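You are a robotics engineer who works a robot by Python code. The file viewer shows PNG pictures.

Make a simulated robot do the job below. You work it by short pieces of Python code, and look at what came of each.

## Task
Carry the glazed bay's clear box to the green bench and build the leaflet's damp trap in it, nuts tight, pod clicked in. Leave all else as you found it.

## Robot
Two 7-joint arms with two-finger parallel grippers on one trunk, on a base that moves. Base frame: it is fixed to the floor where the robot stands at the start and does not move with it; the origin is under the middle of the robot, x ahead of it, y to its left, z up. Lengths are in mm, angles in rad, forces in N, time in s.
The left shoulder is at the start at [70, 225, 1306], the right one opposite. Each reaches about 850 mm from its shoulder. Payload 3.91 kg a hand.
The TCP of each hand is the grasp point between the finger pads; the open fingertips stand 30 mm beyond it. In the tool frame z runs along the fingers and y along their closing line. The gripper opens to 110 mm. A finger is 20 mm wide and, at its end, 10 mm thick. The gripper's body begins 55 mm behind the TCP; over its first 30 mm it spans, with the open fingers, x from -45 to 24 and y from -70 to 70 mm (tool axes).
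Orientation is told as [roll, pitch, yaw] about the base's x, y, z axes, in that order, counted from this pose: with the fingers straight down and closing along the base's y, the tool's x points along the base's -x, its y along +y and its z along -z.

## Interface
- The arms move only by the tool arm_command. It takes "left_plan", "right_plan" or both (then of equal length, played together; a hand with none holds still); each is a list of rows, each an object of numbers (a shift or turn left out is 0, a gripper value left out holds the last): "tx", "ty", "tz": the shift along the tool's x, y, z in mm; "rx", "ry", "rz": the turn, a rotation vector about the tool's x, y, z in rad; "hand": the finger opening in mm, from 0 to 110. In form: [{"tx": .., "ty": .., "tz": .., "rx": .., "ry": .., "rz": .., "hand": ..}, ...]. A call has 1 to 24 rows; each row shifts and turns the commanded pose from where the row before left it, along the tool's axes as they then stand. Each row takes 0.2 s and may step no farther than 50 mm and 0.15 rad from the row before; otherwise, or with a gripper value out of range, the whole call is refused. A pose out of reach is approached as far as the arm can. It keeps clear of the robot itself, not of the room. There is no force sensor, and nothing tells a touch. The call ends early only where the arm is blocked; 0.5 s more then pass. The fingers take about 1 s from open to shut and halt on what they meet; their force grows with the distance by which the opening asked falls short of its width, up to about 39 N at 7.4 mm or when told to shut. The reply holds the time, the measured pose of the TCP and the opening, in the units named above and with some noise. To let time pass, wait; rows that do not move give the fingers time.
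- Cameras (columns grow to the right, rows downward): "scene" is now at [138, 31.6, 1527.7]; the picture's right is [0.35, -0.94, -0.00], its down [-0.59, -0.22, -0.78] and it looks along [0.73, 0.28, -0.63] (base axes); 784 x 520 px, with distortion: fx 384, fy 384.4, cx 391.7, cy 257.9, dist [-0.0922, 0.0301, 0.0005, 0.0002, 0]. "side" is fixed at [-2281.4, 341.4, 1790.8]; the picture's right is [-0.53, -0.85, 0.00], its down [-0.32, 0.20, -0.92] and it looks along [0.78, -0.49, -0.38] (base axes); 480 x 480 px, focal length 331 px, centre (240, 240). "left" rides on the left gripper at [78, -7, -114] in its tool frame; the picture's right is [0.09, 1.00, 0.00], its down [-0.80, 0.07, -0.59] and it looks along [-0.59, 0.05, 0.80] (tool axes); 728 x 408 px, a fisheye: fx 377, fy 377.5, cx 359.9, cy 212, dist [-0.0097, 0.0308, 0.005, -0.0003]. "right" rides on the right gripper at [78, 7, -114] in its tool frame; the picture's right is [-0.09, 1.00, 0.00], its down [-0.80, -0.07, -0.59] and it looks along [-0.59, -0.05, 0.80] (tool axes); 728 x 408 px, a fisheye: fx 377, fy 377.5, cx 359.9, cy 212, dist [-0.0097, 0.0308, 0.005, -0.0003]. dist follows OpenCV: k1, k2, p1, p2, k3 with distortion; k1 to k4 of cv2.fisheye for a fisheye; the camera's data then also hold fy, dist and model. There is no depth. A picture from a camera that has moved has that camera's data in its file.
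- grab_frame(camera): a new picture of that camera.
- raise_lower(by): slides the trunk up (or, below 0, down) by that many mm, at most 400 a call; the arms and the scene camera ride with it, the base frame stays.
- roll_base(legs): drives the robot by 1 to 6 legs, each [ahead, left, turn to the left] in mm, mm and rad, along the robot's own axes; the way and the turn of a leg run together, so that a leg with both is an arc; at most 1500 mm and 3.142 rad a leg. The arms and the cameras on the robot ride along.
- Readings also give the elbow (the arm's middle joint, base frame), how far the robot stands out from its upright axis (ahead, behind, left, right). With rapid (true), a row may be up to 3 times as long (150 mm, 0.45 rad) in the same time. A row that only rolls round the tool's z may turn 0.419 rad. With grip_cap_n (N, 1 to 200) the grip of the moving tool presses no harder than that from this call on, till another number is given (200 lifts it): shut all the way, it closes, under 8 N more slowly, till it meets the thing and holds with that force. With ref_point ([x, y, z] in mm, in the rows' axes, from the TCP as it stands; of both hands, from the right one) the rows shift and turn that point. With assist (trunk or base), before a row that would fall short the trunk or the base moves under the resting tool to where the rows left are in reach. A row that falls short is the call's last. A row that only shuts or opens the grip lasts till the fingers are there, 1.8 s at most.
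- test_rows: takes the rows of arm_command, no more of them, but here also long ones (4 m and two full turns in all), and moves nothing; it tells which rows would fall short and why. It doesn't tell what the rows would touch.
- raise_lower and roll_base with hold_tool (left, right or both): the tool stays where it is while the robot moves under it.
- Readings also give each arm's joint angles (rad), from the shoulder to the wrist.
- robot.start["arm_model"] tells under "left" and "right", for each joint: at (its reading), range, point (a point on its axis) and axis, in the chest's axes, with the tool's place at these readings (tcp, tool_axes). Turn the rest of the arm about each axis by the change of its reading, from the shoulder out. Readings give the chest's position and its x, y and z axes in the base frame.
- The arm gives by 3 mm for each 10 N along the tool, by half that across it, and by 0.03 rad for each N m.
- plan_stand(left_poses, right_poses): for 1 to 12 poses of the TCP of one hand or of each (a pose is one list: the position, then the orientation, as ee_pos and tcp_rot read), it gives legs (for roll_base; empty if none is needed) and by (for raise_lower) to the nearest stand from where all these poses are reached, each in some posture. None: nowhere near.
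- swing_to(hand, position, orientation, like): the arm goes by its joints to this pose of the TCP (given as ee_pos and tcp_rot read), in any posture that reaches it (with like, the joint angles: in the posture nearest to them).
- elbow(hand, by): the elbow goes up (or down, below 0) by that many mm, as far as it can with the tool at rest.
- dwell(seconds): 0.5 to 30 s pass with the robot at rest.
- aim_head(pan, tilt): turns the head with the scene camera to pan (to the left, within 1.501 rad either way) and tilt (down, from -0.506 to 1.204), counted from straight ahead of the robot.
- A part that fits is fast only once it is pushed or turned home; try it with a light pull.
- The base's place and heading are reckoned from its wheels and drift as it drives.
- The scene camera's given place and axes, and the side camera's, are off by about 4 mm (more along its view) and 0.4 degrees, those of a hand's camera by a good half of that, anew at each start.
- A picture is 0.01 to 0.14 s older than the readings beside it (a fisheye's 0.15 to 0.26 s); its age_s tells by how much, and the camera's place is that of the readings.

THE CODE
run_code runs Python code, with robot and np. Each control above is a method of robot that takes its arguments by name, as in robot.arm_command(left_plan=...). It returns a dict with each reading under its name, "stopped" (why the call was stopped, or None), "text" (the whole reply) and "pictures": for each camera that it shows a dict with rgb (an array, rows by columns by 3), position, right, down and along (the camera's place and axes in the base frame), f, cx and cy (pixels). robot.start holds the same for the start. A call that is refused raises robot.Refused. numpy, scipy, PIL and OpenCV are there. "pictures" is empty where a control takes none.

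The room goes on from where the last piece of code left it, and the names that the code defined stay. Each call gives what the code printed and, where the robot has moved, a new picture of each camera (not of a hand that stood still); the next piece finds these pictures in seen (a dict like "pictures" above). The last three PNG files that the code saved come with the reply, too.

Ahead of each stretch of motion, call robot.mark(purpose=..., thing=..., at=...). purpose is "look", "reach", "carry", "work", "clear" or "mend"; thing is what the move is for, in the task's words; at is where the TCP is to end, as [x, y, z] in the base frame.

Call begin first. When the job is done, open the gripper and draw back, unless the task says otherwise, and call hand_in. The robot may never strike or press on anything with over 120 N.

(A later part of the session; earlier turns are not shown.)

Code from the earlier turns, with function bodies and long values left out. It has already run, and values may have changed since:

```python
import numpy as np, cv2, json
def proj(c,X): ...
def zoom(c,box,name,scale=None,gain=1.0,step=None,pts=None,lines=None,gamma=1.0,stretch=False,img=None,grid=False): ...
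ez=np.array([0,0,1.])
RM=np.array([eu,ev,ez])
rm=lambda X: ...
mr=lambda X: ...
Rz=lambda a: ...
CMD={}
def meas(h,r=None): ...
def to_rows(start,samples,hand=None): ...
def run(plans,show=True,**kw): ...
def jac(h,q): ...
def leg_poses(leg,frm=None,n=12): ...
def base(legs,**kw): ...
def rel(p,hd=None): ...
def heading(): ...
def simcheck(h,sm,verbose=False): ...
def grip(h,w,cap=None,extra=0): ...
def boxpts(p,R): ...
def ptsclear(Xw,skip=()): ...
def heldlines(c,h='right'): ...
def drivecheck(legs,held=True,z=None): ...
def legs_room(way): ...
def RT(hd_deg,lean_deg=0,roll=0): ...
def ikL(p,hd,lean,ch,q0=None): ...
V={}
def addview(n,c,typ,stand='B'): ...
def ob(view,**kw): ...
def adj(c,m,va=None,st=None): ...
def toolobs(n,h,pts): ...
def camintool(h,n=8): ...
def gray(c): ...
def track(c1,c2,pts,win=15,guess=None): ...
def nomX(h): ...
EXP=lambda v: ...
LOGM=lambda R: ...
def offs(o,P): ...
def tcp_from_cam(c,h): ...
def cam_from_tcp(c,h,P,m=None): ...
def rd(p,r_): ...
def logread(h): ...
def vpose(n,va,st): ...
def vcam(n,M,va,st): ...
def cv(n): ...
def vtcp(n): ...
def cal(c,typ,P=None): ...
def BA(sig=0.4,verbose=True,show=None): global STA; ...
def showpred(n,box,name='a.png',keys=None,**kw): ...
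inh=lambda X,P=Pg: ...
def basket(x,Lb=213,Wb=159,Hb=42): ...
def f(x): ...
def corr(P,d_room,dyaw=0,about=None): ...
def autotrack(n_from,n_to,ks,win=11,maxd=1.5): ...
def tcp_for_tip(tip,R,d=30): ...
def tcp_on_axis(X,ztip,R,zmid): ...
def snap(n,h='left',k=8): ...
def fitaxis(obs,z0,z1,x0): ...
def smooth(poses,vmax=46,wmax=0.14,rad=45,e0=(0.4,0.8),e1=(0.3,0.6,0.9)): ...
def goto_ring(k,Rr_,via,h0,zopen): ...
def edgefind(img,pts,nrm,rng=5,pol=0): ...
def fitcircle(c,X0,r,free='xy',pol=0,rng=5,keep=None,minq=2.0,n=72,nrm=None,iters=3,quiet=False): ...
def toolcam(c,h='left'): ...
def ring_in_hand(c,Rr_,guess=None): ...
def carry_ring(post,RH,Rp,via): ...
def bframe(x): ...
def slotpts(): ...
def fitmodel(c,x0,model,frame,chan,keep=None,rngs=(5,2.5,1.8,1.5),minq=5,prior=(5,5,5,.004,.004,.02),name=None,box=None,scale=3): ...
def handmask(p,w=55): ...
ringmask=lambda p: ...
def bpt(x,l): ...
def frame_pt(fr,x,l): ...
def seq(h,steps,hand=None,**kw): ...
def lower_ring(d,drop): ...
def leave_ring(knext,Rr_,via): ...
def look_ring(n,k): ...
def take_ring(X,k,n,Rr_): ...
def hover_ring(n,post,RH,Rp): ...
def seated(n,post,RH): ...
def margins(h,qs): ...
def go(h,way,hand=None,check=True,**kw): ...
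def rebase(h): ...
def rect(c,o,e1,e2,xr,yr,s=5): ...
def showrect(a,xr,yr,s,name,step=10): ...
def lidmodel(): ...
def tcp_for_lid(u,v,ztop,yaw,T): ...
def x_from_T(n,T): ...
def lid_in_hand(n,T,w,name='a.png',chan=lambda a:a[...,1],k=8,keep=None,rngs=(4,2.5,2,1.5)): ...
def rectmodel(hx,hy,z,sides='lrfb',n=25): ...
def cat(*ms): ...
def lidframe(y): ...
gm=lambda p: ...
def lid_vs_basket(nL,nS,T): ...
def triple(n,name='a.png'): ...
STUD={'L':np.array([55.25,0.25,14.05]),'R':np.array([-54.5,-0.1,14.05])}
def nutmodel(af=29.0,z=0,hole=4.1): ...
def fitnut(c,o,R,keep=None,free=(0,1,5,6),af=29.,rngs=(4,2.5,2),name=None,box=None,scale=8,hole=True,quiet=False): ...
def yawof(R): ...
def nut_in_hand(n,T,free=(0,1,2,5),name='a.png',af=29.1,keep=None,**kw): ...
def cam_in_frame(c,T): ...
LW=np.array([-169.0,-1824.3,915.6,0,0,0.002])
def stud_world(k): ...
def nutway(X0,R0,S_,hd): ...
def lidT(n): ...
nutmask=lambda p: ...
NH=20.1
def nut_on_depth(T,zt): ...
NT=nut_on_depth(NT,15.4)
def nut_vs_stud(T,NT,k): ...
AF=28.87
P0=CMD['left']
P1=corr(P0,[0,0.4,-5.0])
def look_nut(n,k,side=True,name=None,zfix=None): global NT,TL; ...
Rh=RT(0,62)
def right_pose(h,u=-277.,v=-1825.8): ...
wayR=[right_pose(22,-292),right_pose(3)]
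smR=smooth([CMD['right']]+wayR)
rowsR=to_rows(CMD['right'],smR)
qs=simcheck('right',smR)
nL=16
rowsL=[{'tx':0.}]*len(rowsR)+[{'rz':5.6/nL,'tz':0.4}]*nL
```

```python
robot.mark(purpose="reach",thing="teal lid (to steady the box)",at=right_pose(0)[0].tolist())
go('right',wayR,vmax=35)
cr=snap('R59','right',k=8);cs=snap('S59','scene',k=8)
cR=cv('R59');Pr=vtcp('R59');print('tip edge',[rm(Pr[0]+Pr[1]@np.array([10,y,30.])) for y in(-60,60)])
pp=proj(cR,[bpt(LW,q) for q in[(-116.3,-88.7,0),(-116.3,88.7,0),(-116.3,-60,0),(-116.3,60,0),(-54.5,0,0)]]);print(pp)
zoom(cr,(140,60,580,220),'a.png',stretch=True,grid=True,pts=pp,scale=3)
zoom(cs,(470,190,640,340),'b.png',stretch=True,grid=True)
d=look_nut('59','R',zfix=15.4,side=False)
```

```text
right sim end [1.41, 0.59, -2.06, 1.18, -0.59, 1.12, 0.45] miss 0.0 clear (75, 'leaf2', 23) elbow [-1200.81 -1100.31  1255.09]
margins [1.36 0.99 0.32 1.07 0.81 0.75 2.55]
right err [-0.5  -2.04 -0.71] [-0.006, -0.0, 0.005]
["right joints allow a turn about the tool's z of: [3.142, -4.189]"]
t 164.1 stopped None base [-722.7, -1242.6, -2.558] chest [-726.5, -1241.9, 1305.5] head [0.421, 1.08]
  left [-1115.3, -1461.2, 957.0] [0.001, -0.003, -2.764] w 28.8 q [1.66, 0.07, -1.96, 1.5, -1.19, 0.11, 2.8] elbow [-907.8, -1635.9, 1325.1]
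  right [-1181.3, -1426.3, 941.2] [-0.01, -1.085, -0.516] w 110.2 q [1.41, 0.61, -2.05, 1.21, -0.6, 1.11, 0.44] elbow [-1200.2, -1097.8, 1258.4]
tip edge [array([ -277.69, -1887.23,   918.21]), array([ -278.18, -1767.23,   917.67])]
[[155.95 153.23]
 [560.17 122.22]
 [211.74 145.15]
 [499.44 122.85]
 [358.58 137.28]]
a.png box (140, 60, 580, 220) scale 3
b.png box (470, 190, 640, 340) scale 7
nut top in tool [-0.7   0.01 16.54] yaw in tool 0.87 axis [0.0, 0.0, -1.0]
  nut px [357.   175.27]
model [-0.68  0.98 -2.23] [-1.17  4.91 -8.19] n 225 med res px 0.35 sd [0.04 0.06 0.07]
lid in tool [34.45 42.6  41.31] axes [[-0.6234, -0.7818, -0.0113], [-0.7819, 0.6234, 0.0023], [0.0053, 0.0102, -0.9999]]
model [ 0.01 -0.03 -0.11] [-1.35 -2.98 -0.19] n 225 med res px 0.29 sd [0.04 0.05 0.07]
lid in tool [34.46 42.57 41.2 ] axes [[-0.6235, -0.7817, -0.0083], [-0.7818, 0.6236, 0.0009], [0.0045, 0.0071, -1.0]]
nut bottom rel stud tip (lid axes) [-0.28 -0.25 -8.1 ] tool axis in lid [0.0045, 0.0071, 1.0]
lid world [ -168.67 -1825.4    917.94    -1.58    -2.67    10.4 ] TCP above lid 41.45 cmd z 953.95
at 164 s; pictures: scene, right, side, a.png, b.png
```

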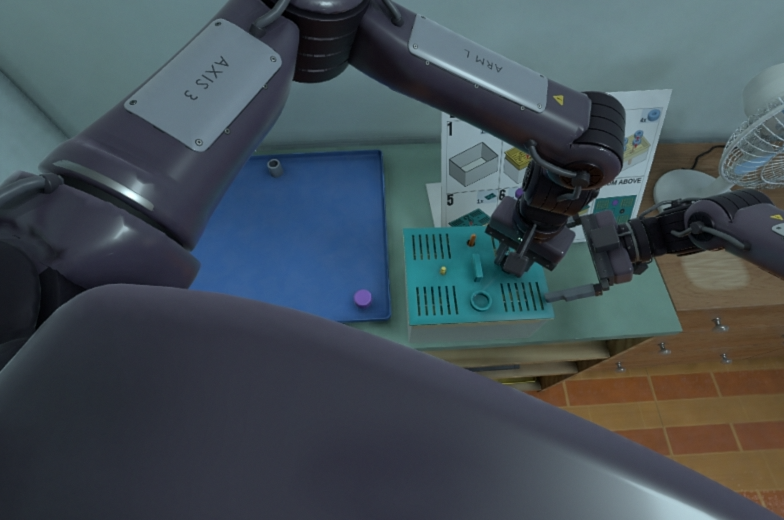

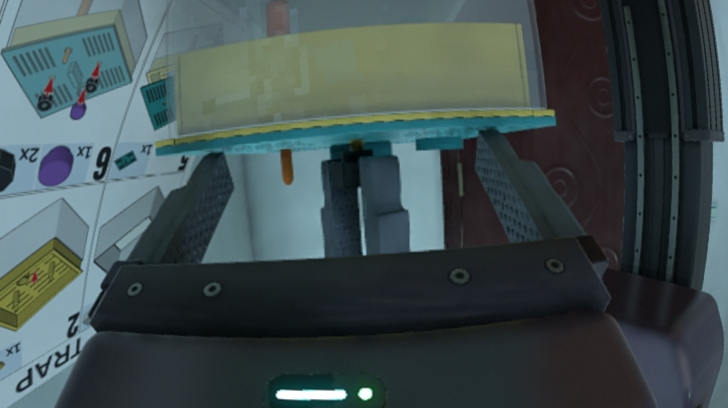

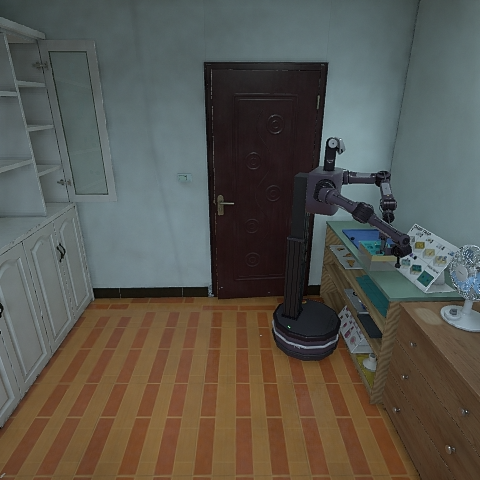

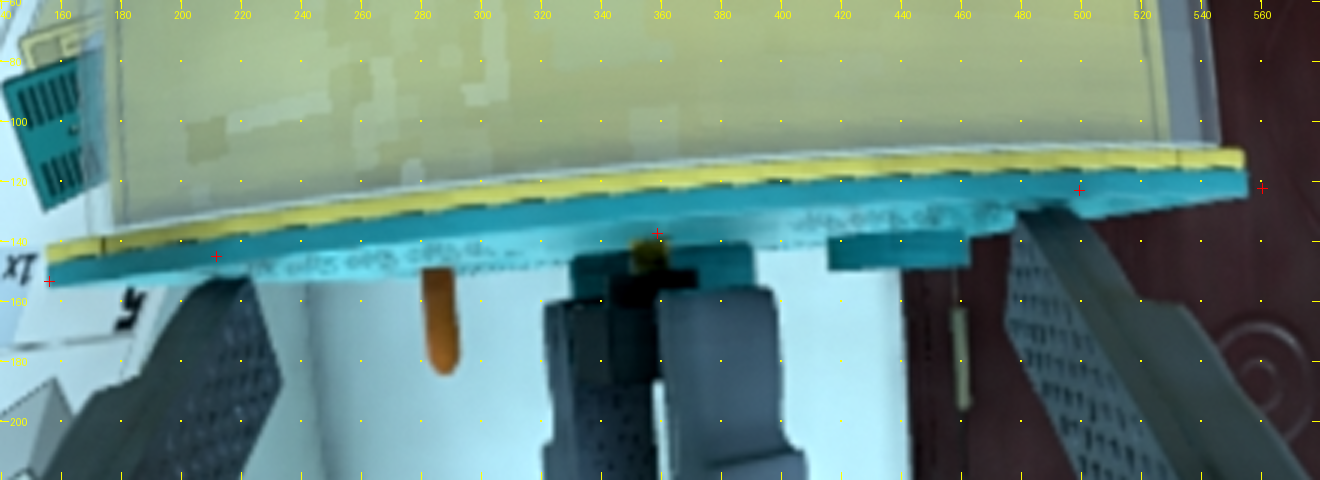

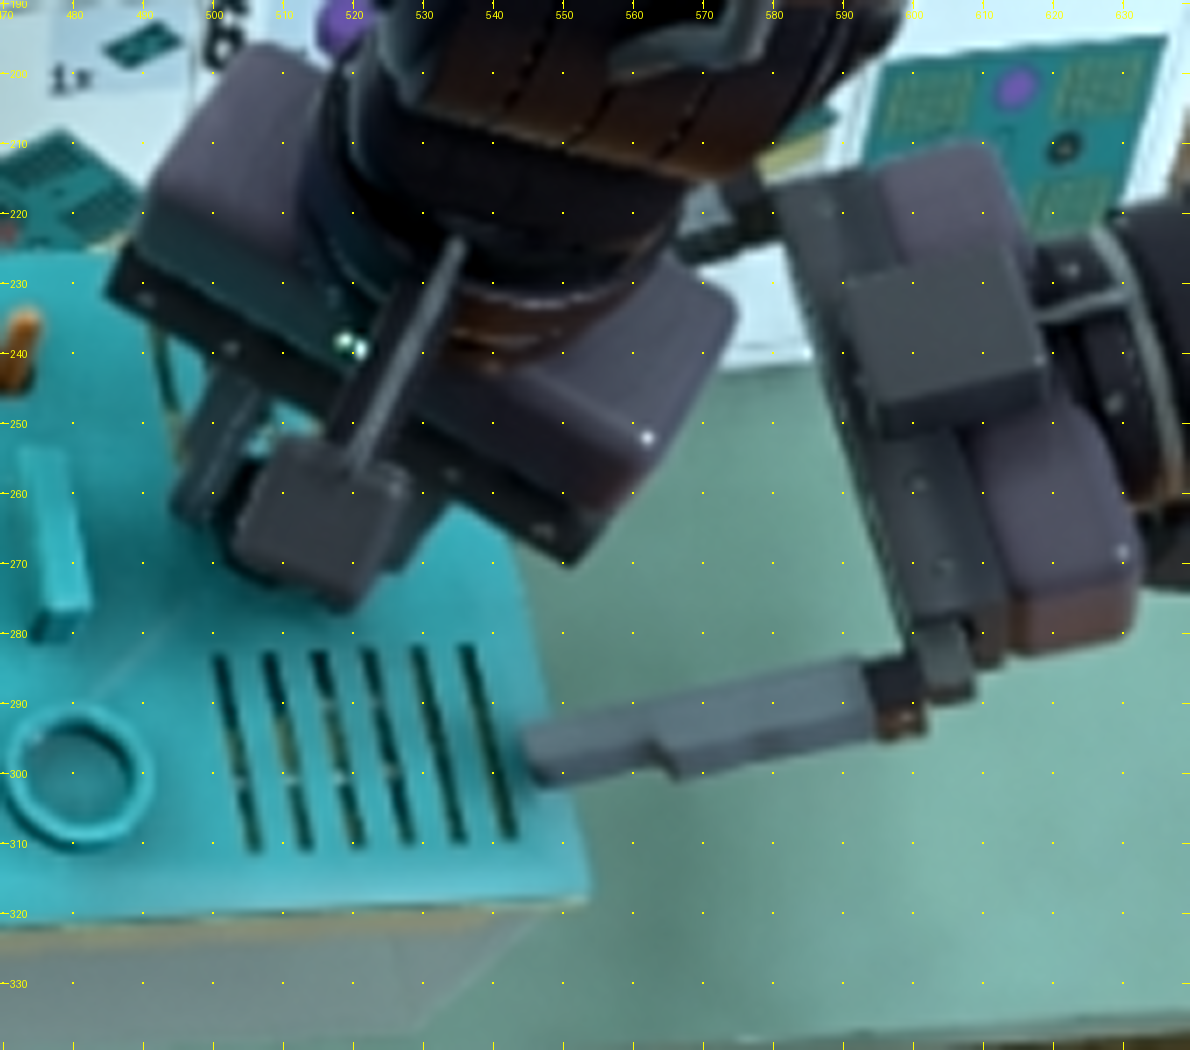

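```python
P1=corr(CMD['right'],[1.0,0,-4.8])
robot.mark(purpose="work",thing="teal lid (hold the box still)",at=P1[0].tolist())
seq('right',[(P1,2)])
cr=snap('R60','right',k=8)
zoom(cr,(140,60,580,220),'a.png',stretch=True,grid=True,scale=3)
d=look_nut('60','R',zfix=15.4,side=False)
```

```text
right err [ 0.04 -0.13  2.59] [-0.005, -0.004, 0.003]
["right joints allow a turn about the tool's z of: [3.142, -4.189]"]
t 164.9 stopped None base [-722.7, -1242.6, -2.558] chest [-726.0, -1241.6, 1305.6] head [0.421, 1.08]
  left [-1115.3, -1461.2, 957.0] [0.001, -0.003, -2.764] w 28.8 q [1.66, 0.07, -1.96, 1.5, -1.19, 0.11, 2.8] elbow [-907.8, -1635.9, 1325.1]
  right [-1179.9, -1424.9, 939.7] [-0.004, -1.088, -0.523] w 110.2 q [1.4, 0.6, -2.05, 1.2, -0.6, 1.12, 0.44] elbow [-1202.5, -1098.7, 1255.6]
a.png box (140, 60, 580, 220) scale 3
nut top in tool [-0.72  0.   16.54] yaw in tool 0.7 axis [0.0, 0.0, -1.0]
  nut px [356.98 175.32]
model [-0.71  1.01 -2.33] [-1.2   4.88 -8.03] n 226 med res px 0.34 sd [0.04 0.07 0.07]
lid in tool [34.51 42.62 41.23] axes [[-0.6231, -0.782, -0.0118], [-0.7821, 0.6232, 0.0023], [0.0056, 0.0107, -0.9999]]
model [ 0.   -0.02 -0.08] [-1.46 -2.66 -0.37] n 225 med res px 0.3 sd [0.04 0.05 0.07]
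lid in tool [34.52 42.6  41.15] axes [[-0.6234, -0.7818, -0.0091], [-0.7819, 0.6235, 0.0008], [0.005, 0.0077, -1.0]]
nut bottom rel stud tip (lid axes) [-0.36 -0.29 -8.12] tool axis in lid [0.005, 0.0077, 1.0]
lid world [ -168.65 -1825.45   918.02    -1.6     -2.98    10.43] TCP above lid 41.43 cmd z 953.95
at 165 s; pictures: scene, side, a.png
```

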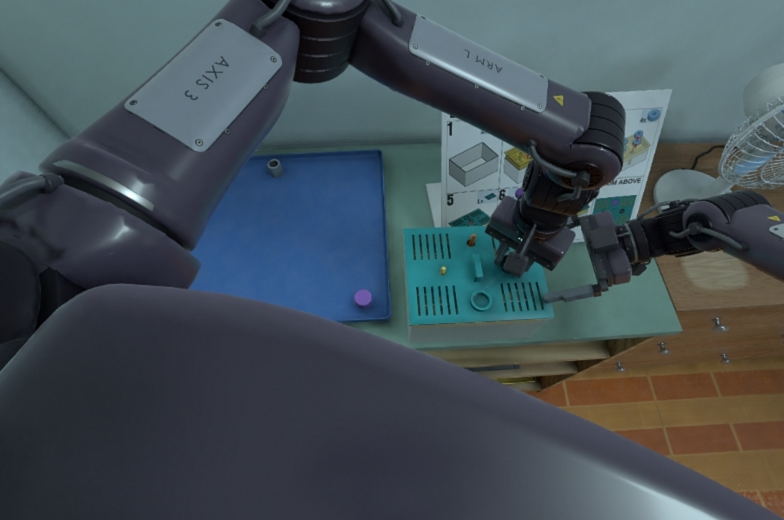

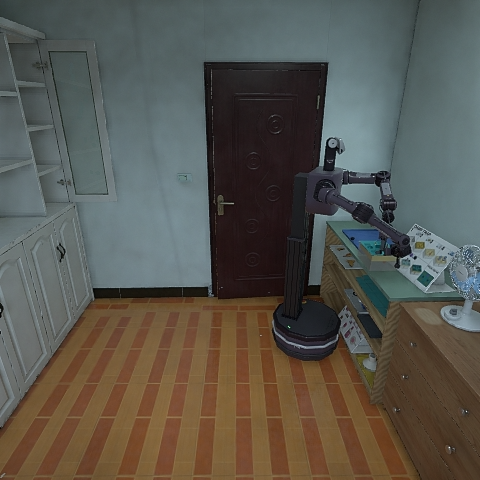

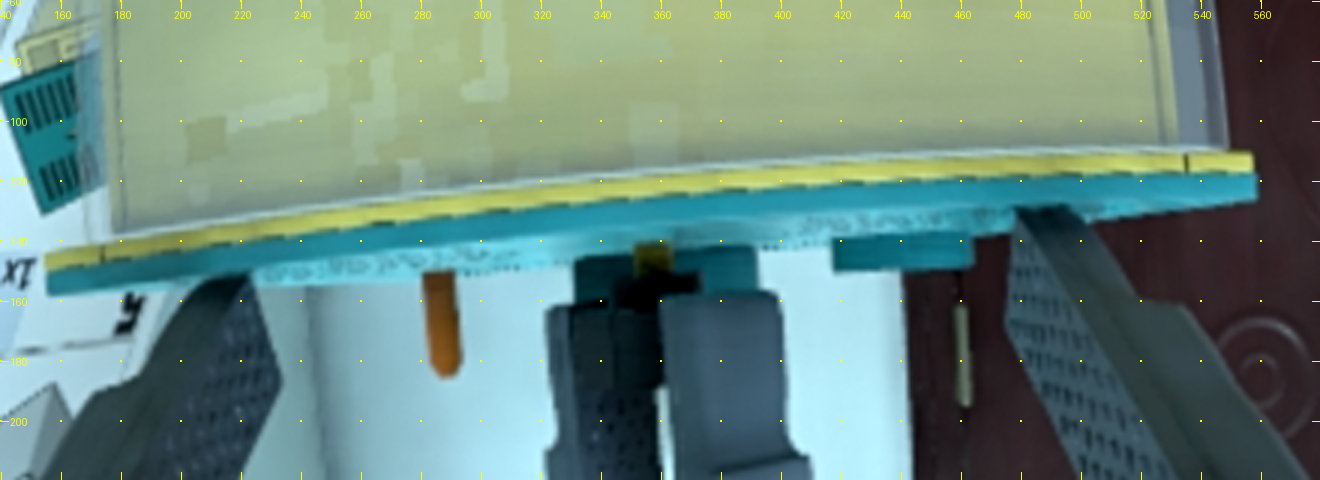

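```python
def screw(ang,dz,step=0.148,first=0.0,**kw):
    n=int(np.ceil(abs(ang)/step))+1;w=np.r_[0.5,np.ones(n-2),0.5];t=np.cumsum(w)/w.sum();P0=CMD['left']
    sm=[(P0[0]-ez*(dz*s_+first*min(1,(i+1)/3)),Rz(-ang*s_)@P0[1]) for i,s_ in enumerate(t)]
    return run({'left':(to_rows(P0,sm),sm)},**kw)
def yawerr():
    Rm_=meas('left')[1];return LOGM(Rm_@CMD['left'][1].T)[2]
robot.mark(purpose="work",thing="black nut (screw it down)",at=(CMD['left'][0]-ez*6).tolist())
screw(2.36,1.2,first=0.8)
LW=np.array([-168.7,-1825.4,916.,0,0,0.008])
d=look_nut('61','R',zfix=15.4,side=False,name='a.png')
cr=snap('R61','right',k=8);zoom(cr,(290,120,430,220),'b.png',stretch=True,grid=True,gamma=0.7,scale=8)
```

```text
left err [ 1.05 -1.33  4.15] [0.004, 0.001, -0.001]
["left joints allow a turn about the tool's z of: [3.84, -2.618]"]
t 168.7 stopped None base [-722.7, -1242.6, -2.558] chest [-725.9, -1241.7, 1307.7] head [0.421, 1.08]
  left [-1114.8, -1462.1, 956.1] [0.002, -0.003, 1.158] w 28.8 q [1.89, -0.06, -2.27, 1.56, -0.85, 0.32, 0.64] elbow [-918.3, -1598.7, 1391.9]
  right [-1180.1, -1425.1, 939.7] [-0.002, -1.09, -0.523] w 110.2 q [1.4, 0.6, -2.05, 1.19, -0.6, 1.12, 0.44] elbow [-1197.3, -1101.8, 1252.3]
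nut top in tool [ 2.37  0.02 11.73] yaw in tool 0.42 axis [0.0, 0.0, -1.0]
  nut px [357.59 174.9 ]
model [-1.35 -1.16 -1.6 ] [ 1.57 -2.36 13.9 ] n 242 med res px 0.26 sd [0.06 0.04 0.1 ]
lid in tool [  7.13 -54.17  40.31] axes [[-0.1238, 0.9923, -0.0008], [0.9923, 0.1238, 0.0018], [0.0019, -0.0006, -1.0]]
model [-0.16 -0.09  0.04] [1.31 1.55 0.99] n 244 med res px 0.25 sd [0.04 0.03 0.08]
a.png box (0, 0, 728, 270) scale 2
lid in tool [  6.97 -54.26  40.35] axes [[-0.1248, 0.9922, -0.0023], [0.9922, 0.1248, 0.0032], [0.0034, -0.0019, -1.0]]
nut bottom rel stud tip (lid axes) [-0.35  0.04 -9.02] tool axis in lid [0.0034, -0.0019, 1.0]
lid world [ -167.64 -1823.75   917.56    -0.41    -2.94    -6.9 ] TCP above lid 40.53 cmd z 951.95
b.png box (290, 120, 430, 220) scale 8
at 169 s; pictures: scene, left, side, a.png, b.png
```

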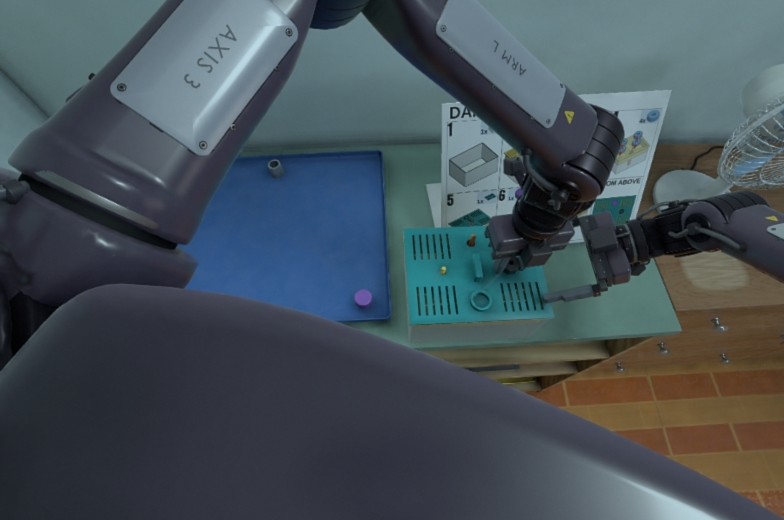

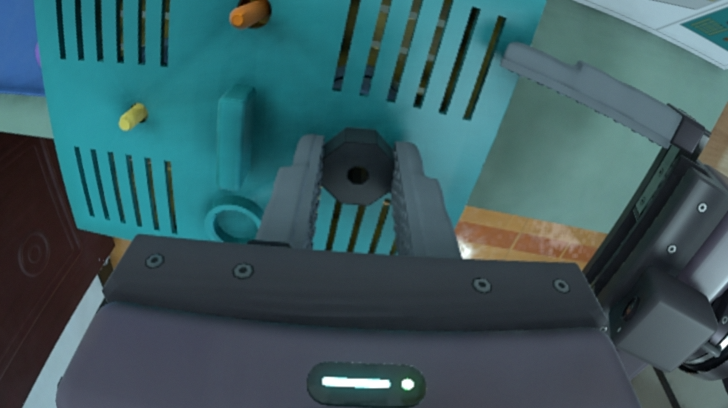

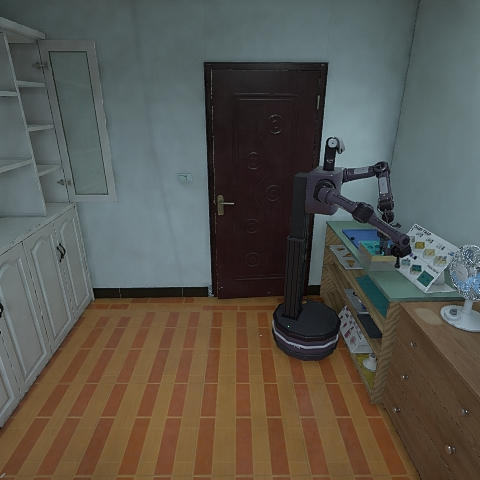

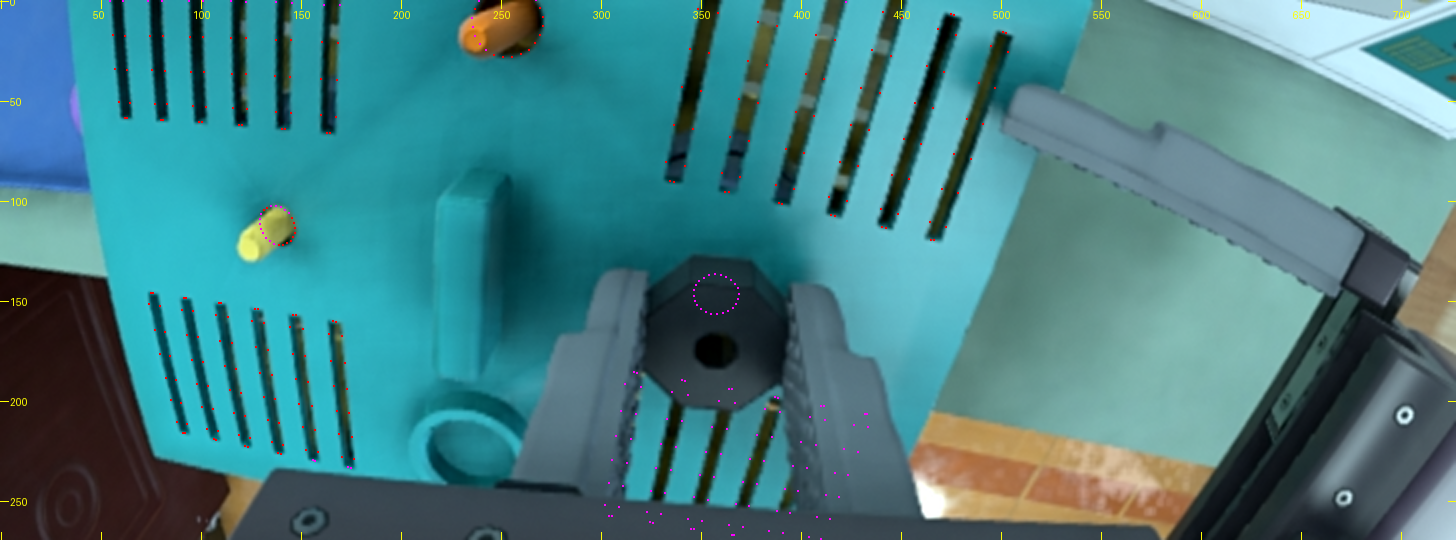

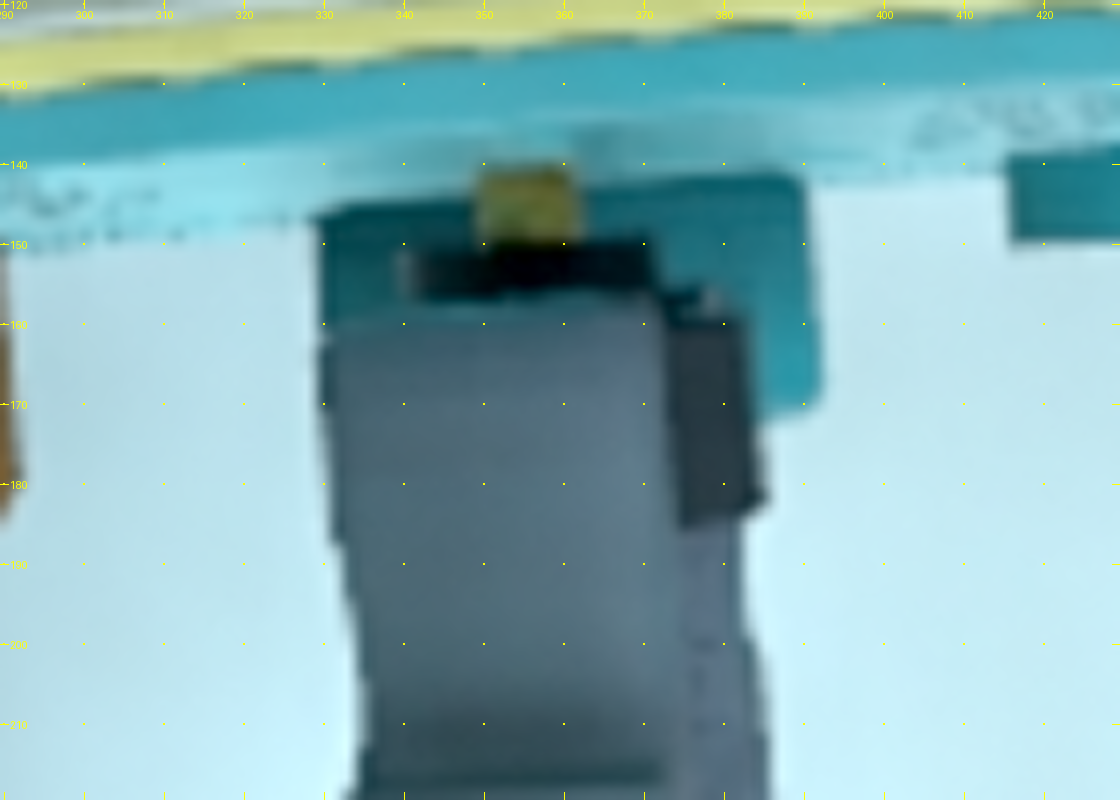

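```python
def roll(ang,step=0.27,**kw):
    "roll-only rows about the tool's z; + is clockwise from above"
    n=int(np.ceil(abs(ang)/step))+1;w=np.r_[0.5,np.ones(n-2),0.5];w=w/w.sum()*ang;P0=CMD['left']
    sm=[(P0[0],P0[1]@Rz(a)) for a in np.cumsum(w)]
    return run({'left':([{'rz':float(a)} for a in w],sm)},**kw)
print(CMD['left'][1][:,2])
print(robot.test_rows(left_plan=[{'rz':3.4}])['text'])
roll(3.4)
d=look_nut('62','R',zfix=15.4,side=False,name='a.png')
cr=snap('R62','right',k=8);zoom(cr,(290,120,430,220),'b.png',stretch=True,grid=True,gamma=0.7,scale=8)
```

```text
[ 0.  0. -1.]
every row is in reach
left err [-0.05 -1.93  3.35] [-0.001, -0.001, -0.0]
["left joints allow a turn about the tool's z of: [0.349, -6.109]"]
t 172.0 stopped None base [-722.7, -1242.6, -2.558] chest [-724.5, -1241.8, 1306.2] head [0.421, 1.08]
  left [-1115.9, -1462.7, 955.3] [0.001, 0.0, -2.241] w 28.8 q [1.96, -0.12, -2.35, 1.58, -0.74, 0.38, -2.7] elbow [-915.9, -1577.5, 1404.9]
  right [-1180.2, -1425.0, 939.7] [0.0, -1.09, -0.526] w 110.2 q [1.4, 0.6, -2.05, 1.19, -0.6, 1.12, 0.44] elbow [-1201.0, -1100.4, 1251.6]
nut top in tool [ 0.26 -0.11 15.06] yaw in tool -0.97 axis [0.0, 0.0, -1.0]
  nut px [356.86 175.1 ]
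model [ 0.17  0.15 -0.58] [-0.05 -0.71 14.42] n 274 med res px 0.26 sd [0.06 0.05 0.12]
lid in tool [ 8.07 54.03 39.51] axes [[-0.1343, -0.9909, -0.003], [-0.9909, 0.1342, 0.0021], [-0.0017, 0.0032, -1.0]]
model [-0.05  0.08 -0.08] [ 0.65  0.78 -1.5 ] n 272 med res px 0.27 sd [0.06 0.04 0.1 ]
a.png box (0, 0, 728, 270) scale 2
lid in tool [ 8.02 54.12 39.42] axes [[-0.1357, -0.9907, -0.0037], [-0.9907, 0.1357, 0.0027], [-0.0022, 0.0041, -1.0]]
nut bottom rel stud tip (lid axes) [ -0.31  -0.42 -10.24] tool axis in lid [-0.0022, 0.0041, 1.0]
lid world [ -168.46 -1825.3    916.66     0.42     0.38    -4.92] TCP above lid 39.31 cmd z 951.95
b.png box (290, 120, 430, 220) scale 8
at 172 s; pictures: scene, left, side, a.png, b.png
```

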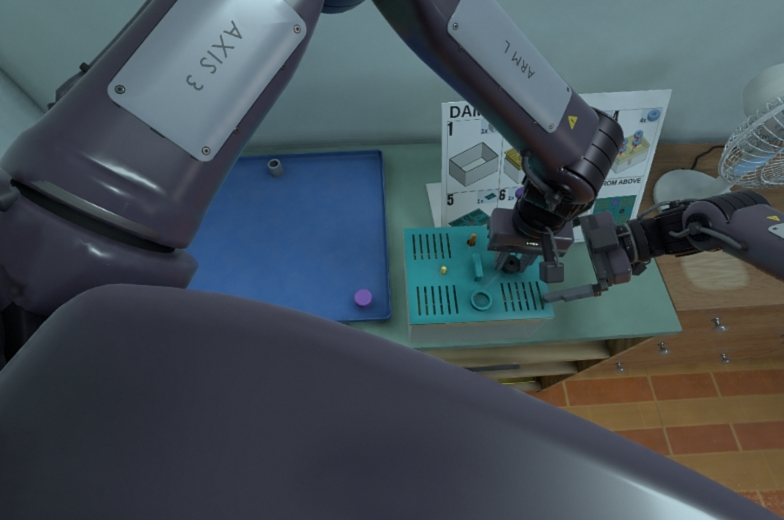

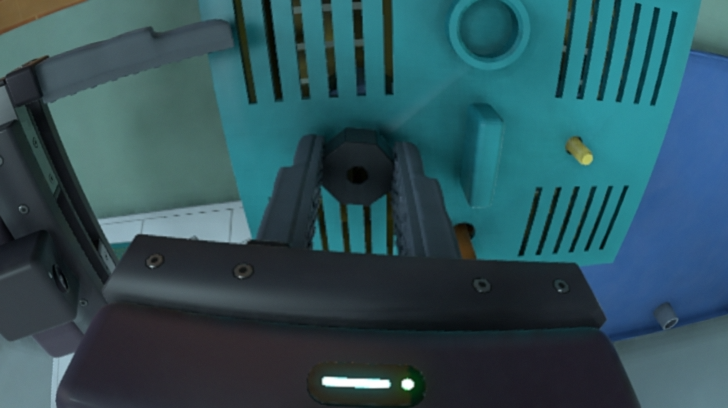

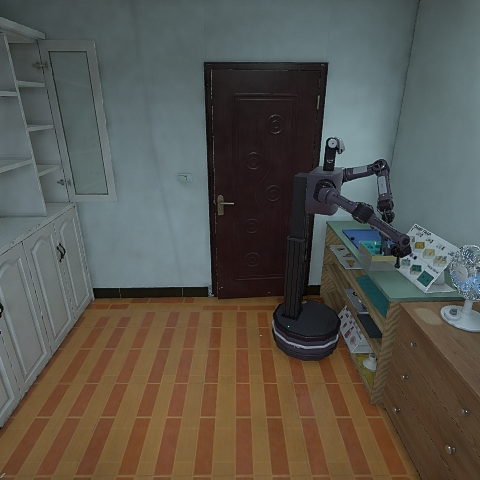

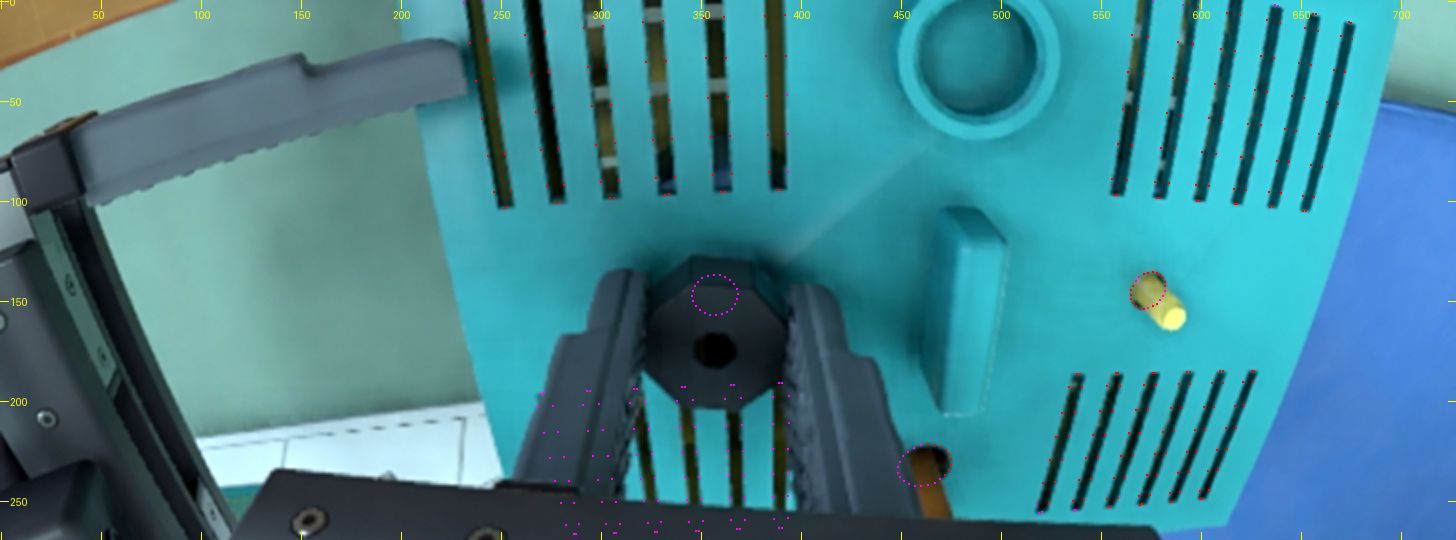

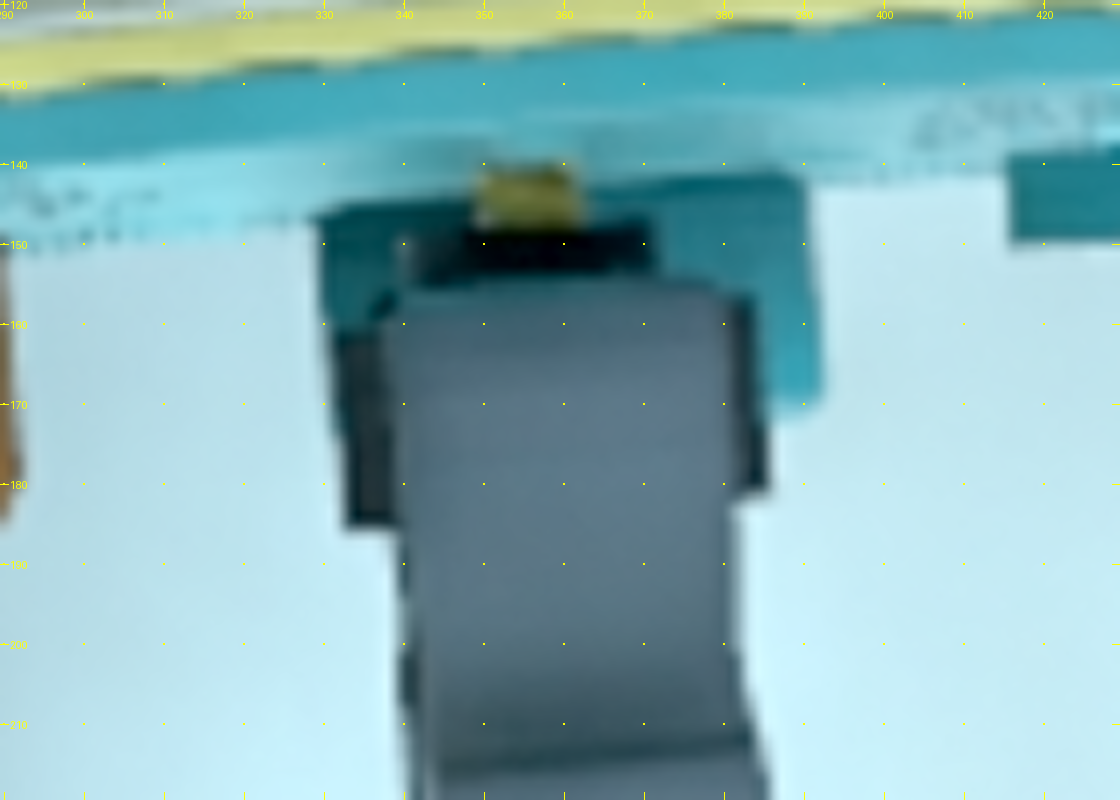

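```python
def windback(ang=7*np.pi/4,w=42,step=0.36):
    n=int(np.ceil(abs(ang)/step))+1;ws=np.r_[0.5,np.ones(n-2),0.5];ws=-ws/ws.sum()*ang;P0=CMD['left']
    sm=[(P0[0],P0[1]@Rz(a)) for a in np.cumsum(ws)]
    return run({'left':([{'hand':float(w)}]+[{'rz':float(a)} for a in ws],sm)})
windback()
def look_open(n,k,gap,name='a.png',w=42):
    "hand open round the nut: lid pose, stud axis in the tool frame, nut's turn"
    global TL
    snap('L'+n,k=6);km=lambda p:handmask(p,w)&(p[:,1]>3)&(np.hypot(p[:,0]-357,p[:,1]-165)>52)
    T=lid_in_hand('L'+n,lidT('L'+n),w,chan=lambda a:a[...,1]-a[...,0],k=0,keep=km,rngs=(6,4,2.5),name=None)
    TL=lid_in_hand('L'+n,T,w,chan=lambda a:a[...,1],k=0,keep=km,rngs=(2.5,2,1.5),name=None)
    Rr=TL[1]@Rz(np.pi).T;top=TL[0]+Rr@np.r_[STUD[k][:2],gap+NH];print('nut top by lid, in tool',top,'tips above lid',round(float(-(TL[1].T@TL[0])[2])-30,2))
    T2=nut_in_hand('L'+n,(top,np.diag([1.,-1,-1])),free=(0,1,5),af=AF,name=name)
    Pv=vtcp('L'+n);w_=np.r_[rm(Pv[0]+Pv[1]@TL[0]),LOGM(Pv[1]@TL[1]@Rz(np.pi).T@RM)*1000];print('lid world',w_)
    return T2
LW=np.array([-168.4,-1825.,916.,0,0,0.0])
T2=look_open('63','R',3.9)
cr=snap('R63','right',k=8);zoom(cr,(290,120,430,220),'b.png',stretch=True,grid=True,gamma=0.7,scale=8)
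```

```text
left err [ 0.15 -0.93 -0.45] [-0.004, -0.003, -0.003]
["left joints allow a turn about the tool's z of: [5.934, -0.524]"]
t 176.8 stopped None base [-722.7, -1242.6, -2.558] chest [-726.1, -1242.7, 1305.4] head [0.421, 1.08]
  left [-1115.7, -1461.7, 951.5] [0.004, 0.003, -3.029] w 41.7 q [1.6, 0.08, -1.9, 1.47, -1.25, 0.06, 2.5] elbow [-905.0, -1637.4, 1309.1]
  right [-1180.7, -1425.4, 938.5] [-0.002, -1.091, -0.523] w 110.2 q [1.4, 0.6, -2.05, 1.2, -0.6, 1.12, 0.44] elbow [-1201.0, -1100.4, 1251.6]
model [-0.25  0.69 -0.85] [ 0.86  4.35 -9.91] n 182 med res px 0.31 sd [0.05 0.11 0.08]
lid in tool [44.83 31.71 37.37] axes [[-0.8061, -0.5918, -0.0025], [-0.5918, 0.8061, 0.0055], [-0.0013, 0.0059, -1.0]]
model [ 0.02  0.02 -0.15] [-0.48 -0.44  0.67] n 187 med res px 0.26 sd [0.04 0.08 0.07]
lid in tool [44.85 31.73 37.22] axes [[-0.8057, -0.5923, -0.002], [-0.5923, 0.8057, 0.005], [-0.0014, 0.0053, -1.0]]
nut top by lid, in tool [ 0.83 -0.35 13.15] tips above lid 7.15
nut fit d [-0.39  0.2   0.  ] rot [ 0.    0.   -0.67] af 28.87 hole r 4.18 n 58 med 0.22
a.png box (300, 121, 410, 231) scale 8
nut top in tool [ 0.44 -0.55 13.15] yaw in tool 0.67 axis [0.0, 0.0, -1.0]
lid world [ -168.16 -1825.71   917.       0.8     -3.79     9.25]
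b.png box (290, 120, 430, 220) scale 8
at 177 s; pictures: scene, left, side, a.png, b.png
```

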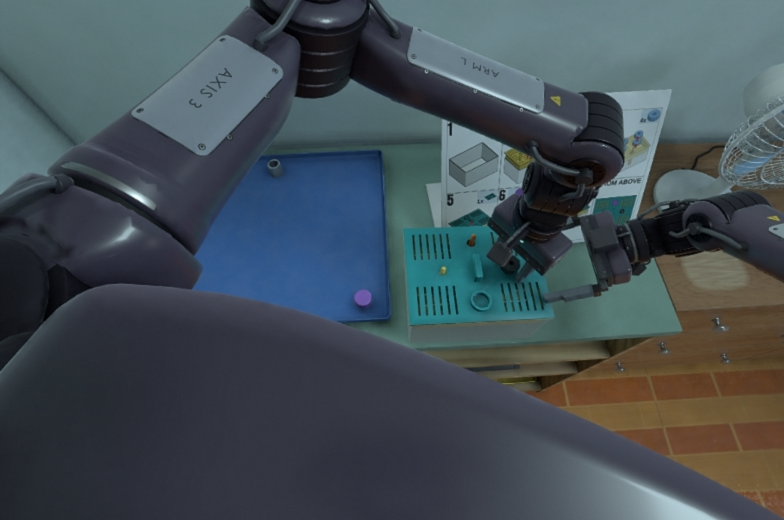

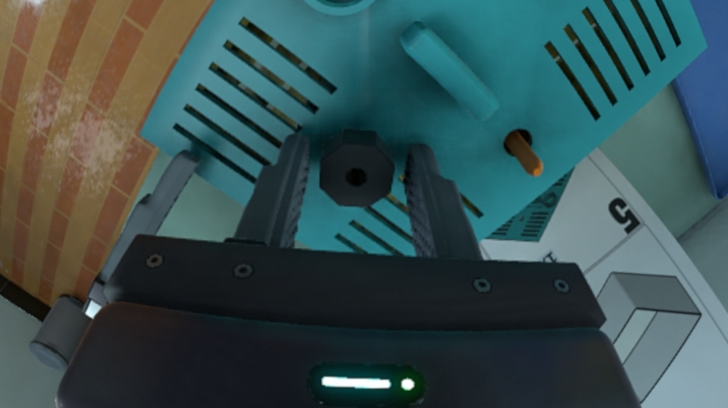

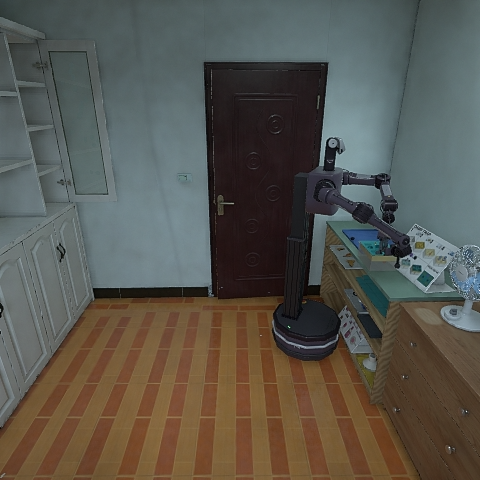

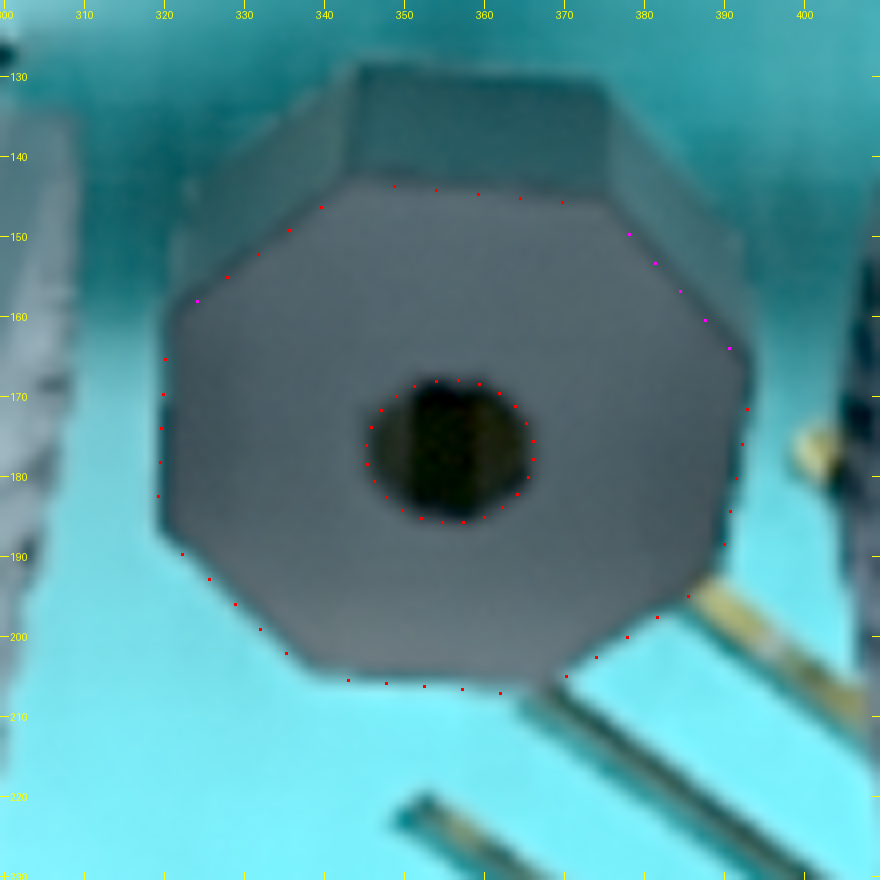

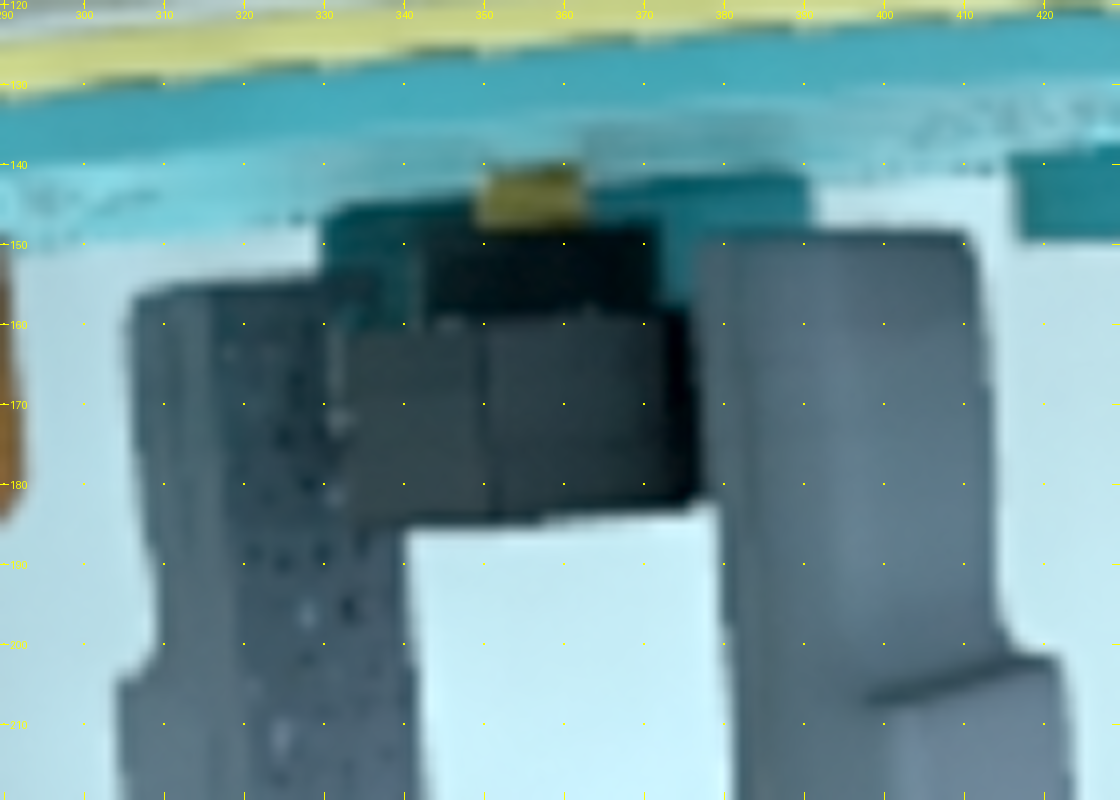

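```python
PITCH=2.1
def stroke(ang,step=0.3,close=True,dz=None,cap=None):
    "close, then clockwise; the first and last rows also carry the thread's advance"
    dz=ang/2/np.pi*PITCH if dz is None else dz
    n=int(np.ceil((ang-0.28)/step));ws=np.r_[0.14,np.full(n,(ang-0.28)/n),0.14];P0=CMD['left']
    rows=[{'rz':float(a)} for a in ws];rows[0]['tz']=dz*0.6;rows[-1]['tz']=dz*0.4
    sm=[(P0[0]-ez*dz,P0[1]@Rz(ang))]
    return run({'left':(([{'hand':0.0}] if close else [])+rows,sm)},**({} if cap is None else{'grip_cap_n':cap}))
stroke(5.498)
NT=(np.array([0,0,13.15]),NT[1])
d=look_nut('64','R',zfix=13.15,side=False)
cr=snap('R64','right',k=8);zoom(cr,(290,120,430,220),'b.png',stretch=True,grid=True,gamma=0.7,scale=8)
```

```text
left err [-2.35 -1.23  0.49] [0.0, 0.005, -0.004]
["left joints allow a turn about the tool's z of: [0.349, -6.109]"]
t 182.2 stopped None base [-722.7, -1242.6, -2.558] chest [-727.4, -1241.4, 1306.6] head [0.421, 1.08]
  left [-1118.2, -1462.0, 950.6] [-0.004, -0.003, -2.245] w 28.8 q [1.93, -0.11, -2.34, 1.57, -0.76, 0.35, -2.71] elbow [-919.7, -1585.4, 1398.0]
  right [-1180.9, -1425.2, 938.5] [-0.002, -1.091, -0.523] w 110.2 q [1.4, 0.6, -2.05, 1.2, -0.6, 1.12, 0.44] elbow [-1200.7, -1101.4, 1255.2]
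nut top in tool [ 1.05 -0.1  12.21] yaw in tool 0.17 axis [0.0, 0.0, -1.0]
  nut px [357.01 177.11]
model [-3.2  -1.93  0.36] [-1.13 -0.12 43.54] n 263 med res px 0.25 sd [0.05 0.04 0.11]
lid in tool [ 6.7  54.31 34.91] axes [[-0.0987, -0.9951, -0.005], [-0.9951, 0.0988, -0.0031], [0.0036, 0.0047, -1.0]]
model [ 0.    0.05 -0.14] [ 1.78  0.93 -0.73] n 250 med res px 0.25 sd [0.05 0.04 0.1 ]
lid in tool [ 6.7  54.37 34.77] axes [[-0.0995, -0.995, -0.006], [-0.995, 0.0995, -0.0014], [0.0019, 0.0058, -1.0]]
nut bottom rel stud tip (lid axes) [ -0.27  -0.67 -12.42] tool axis in lid [0.0019, 0.0058, 1.0]
lid world [ -170.72 -1827.9    915.8      0.81    -0.09   -42.81] TCP above lid 34.88 cmd z 950.11
b.png box (290, 120, 430, 220) scale 8
at 182 s; pictures: scene, left, side, b.png
```

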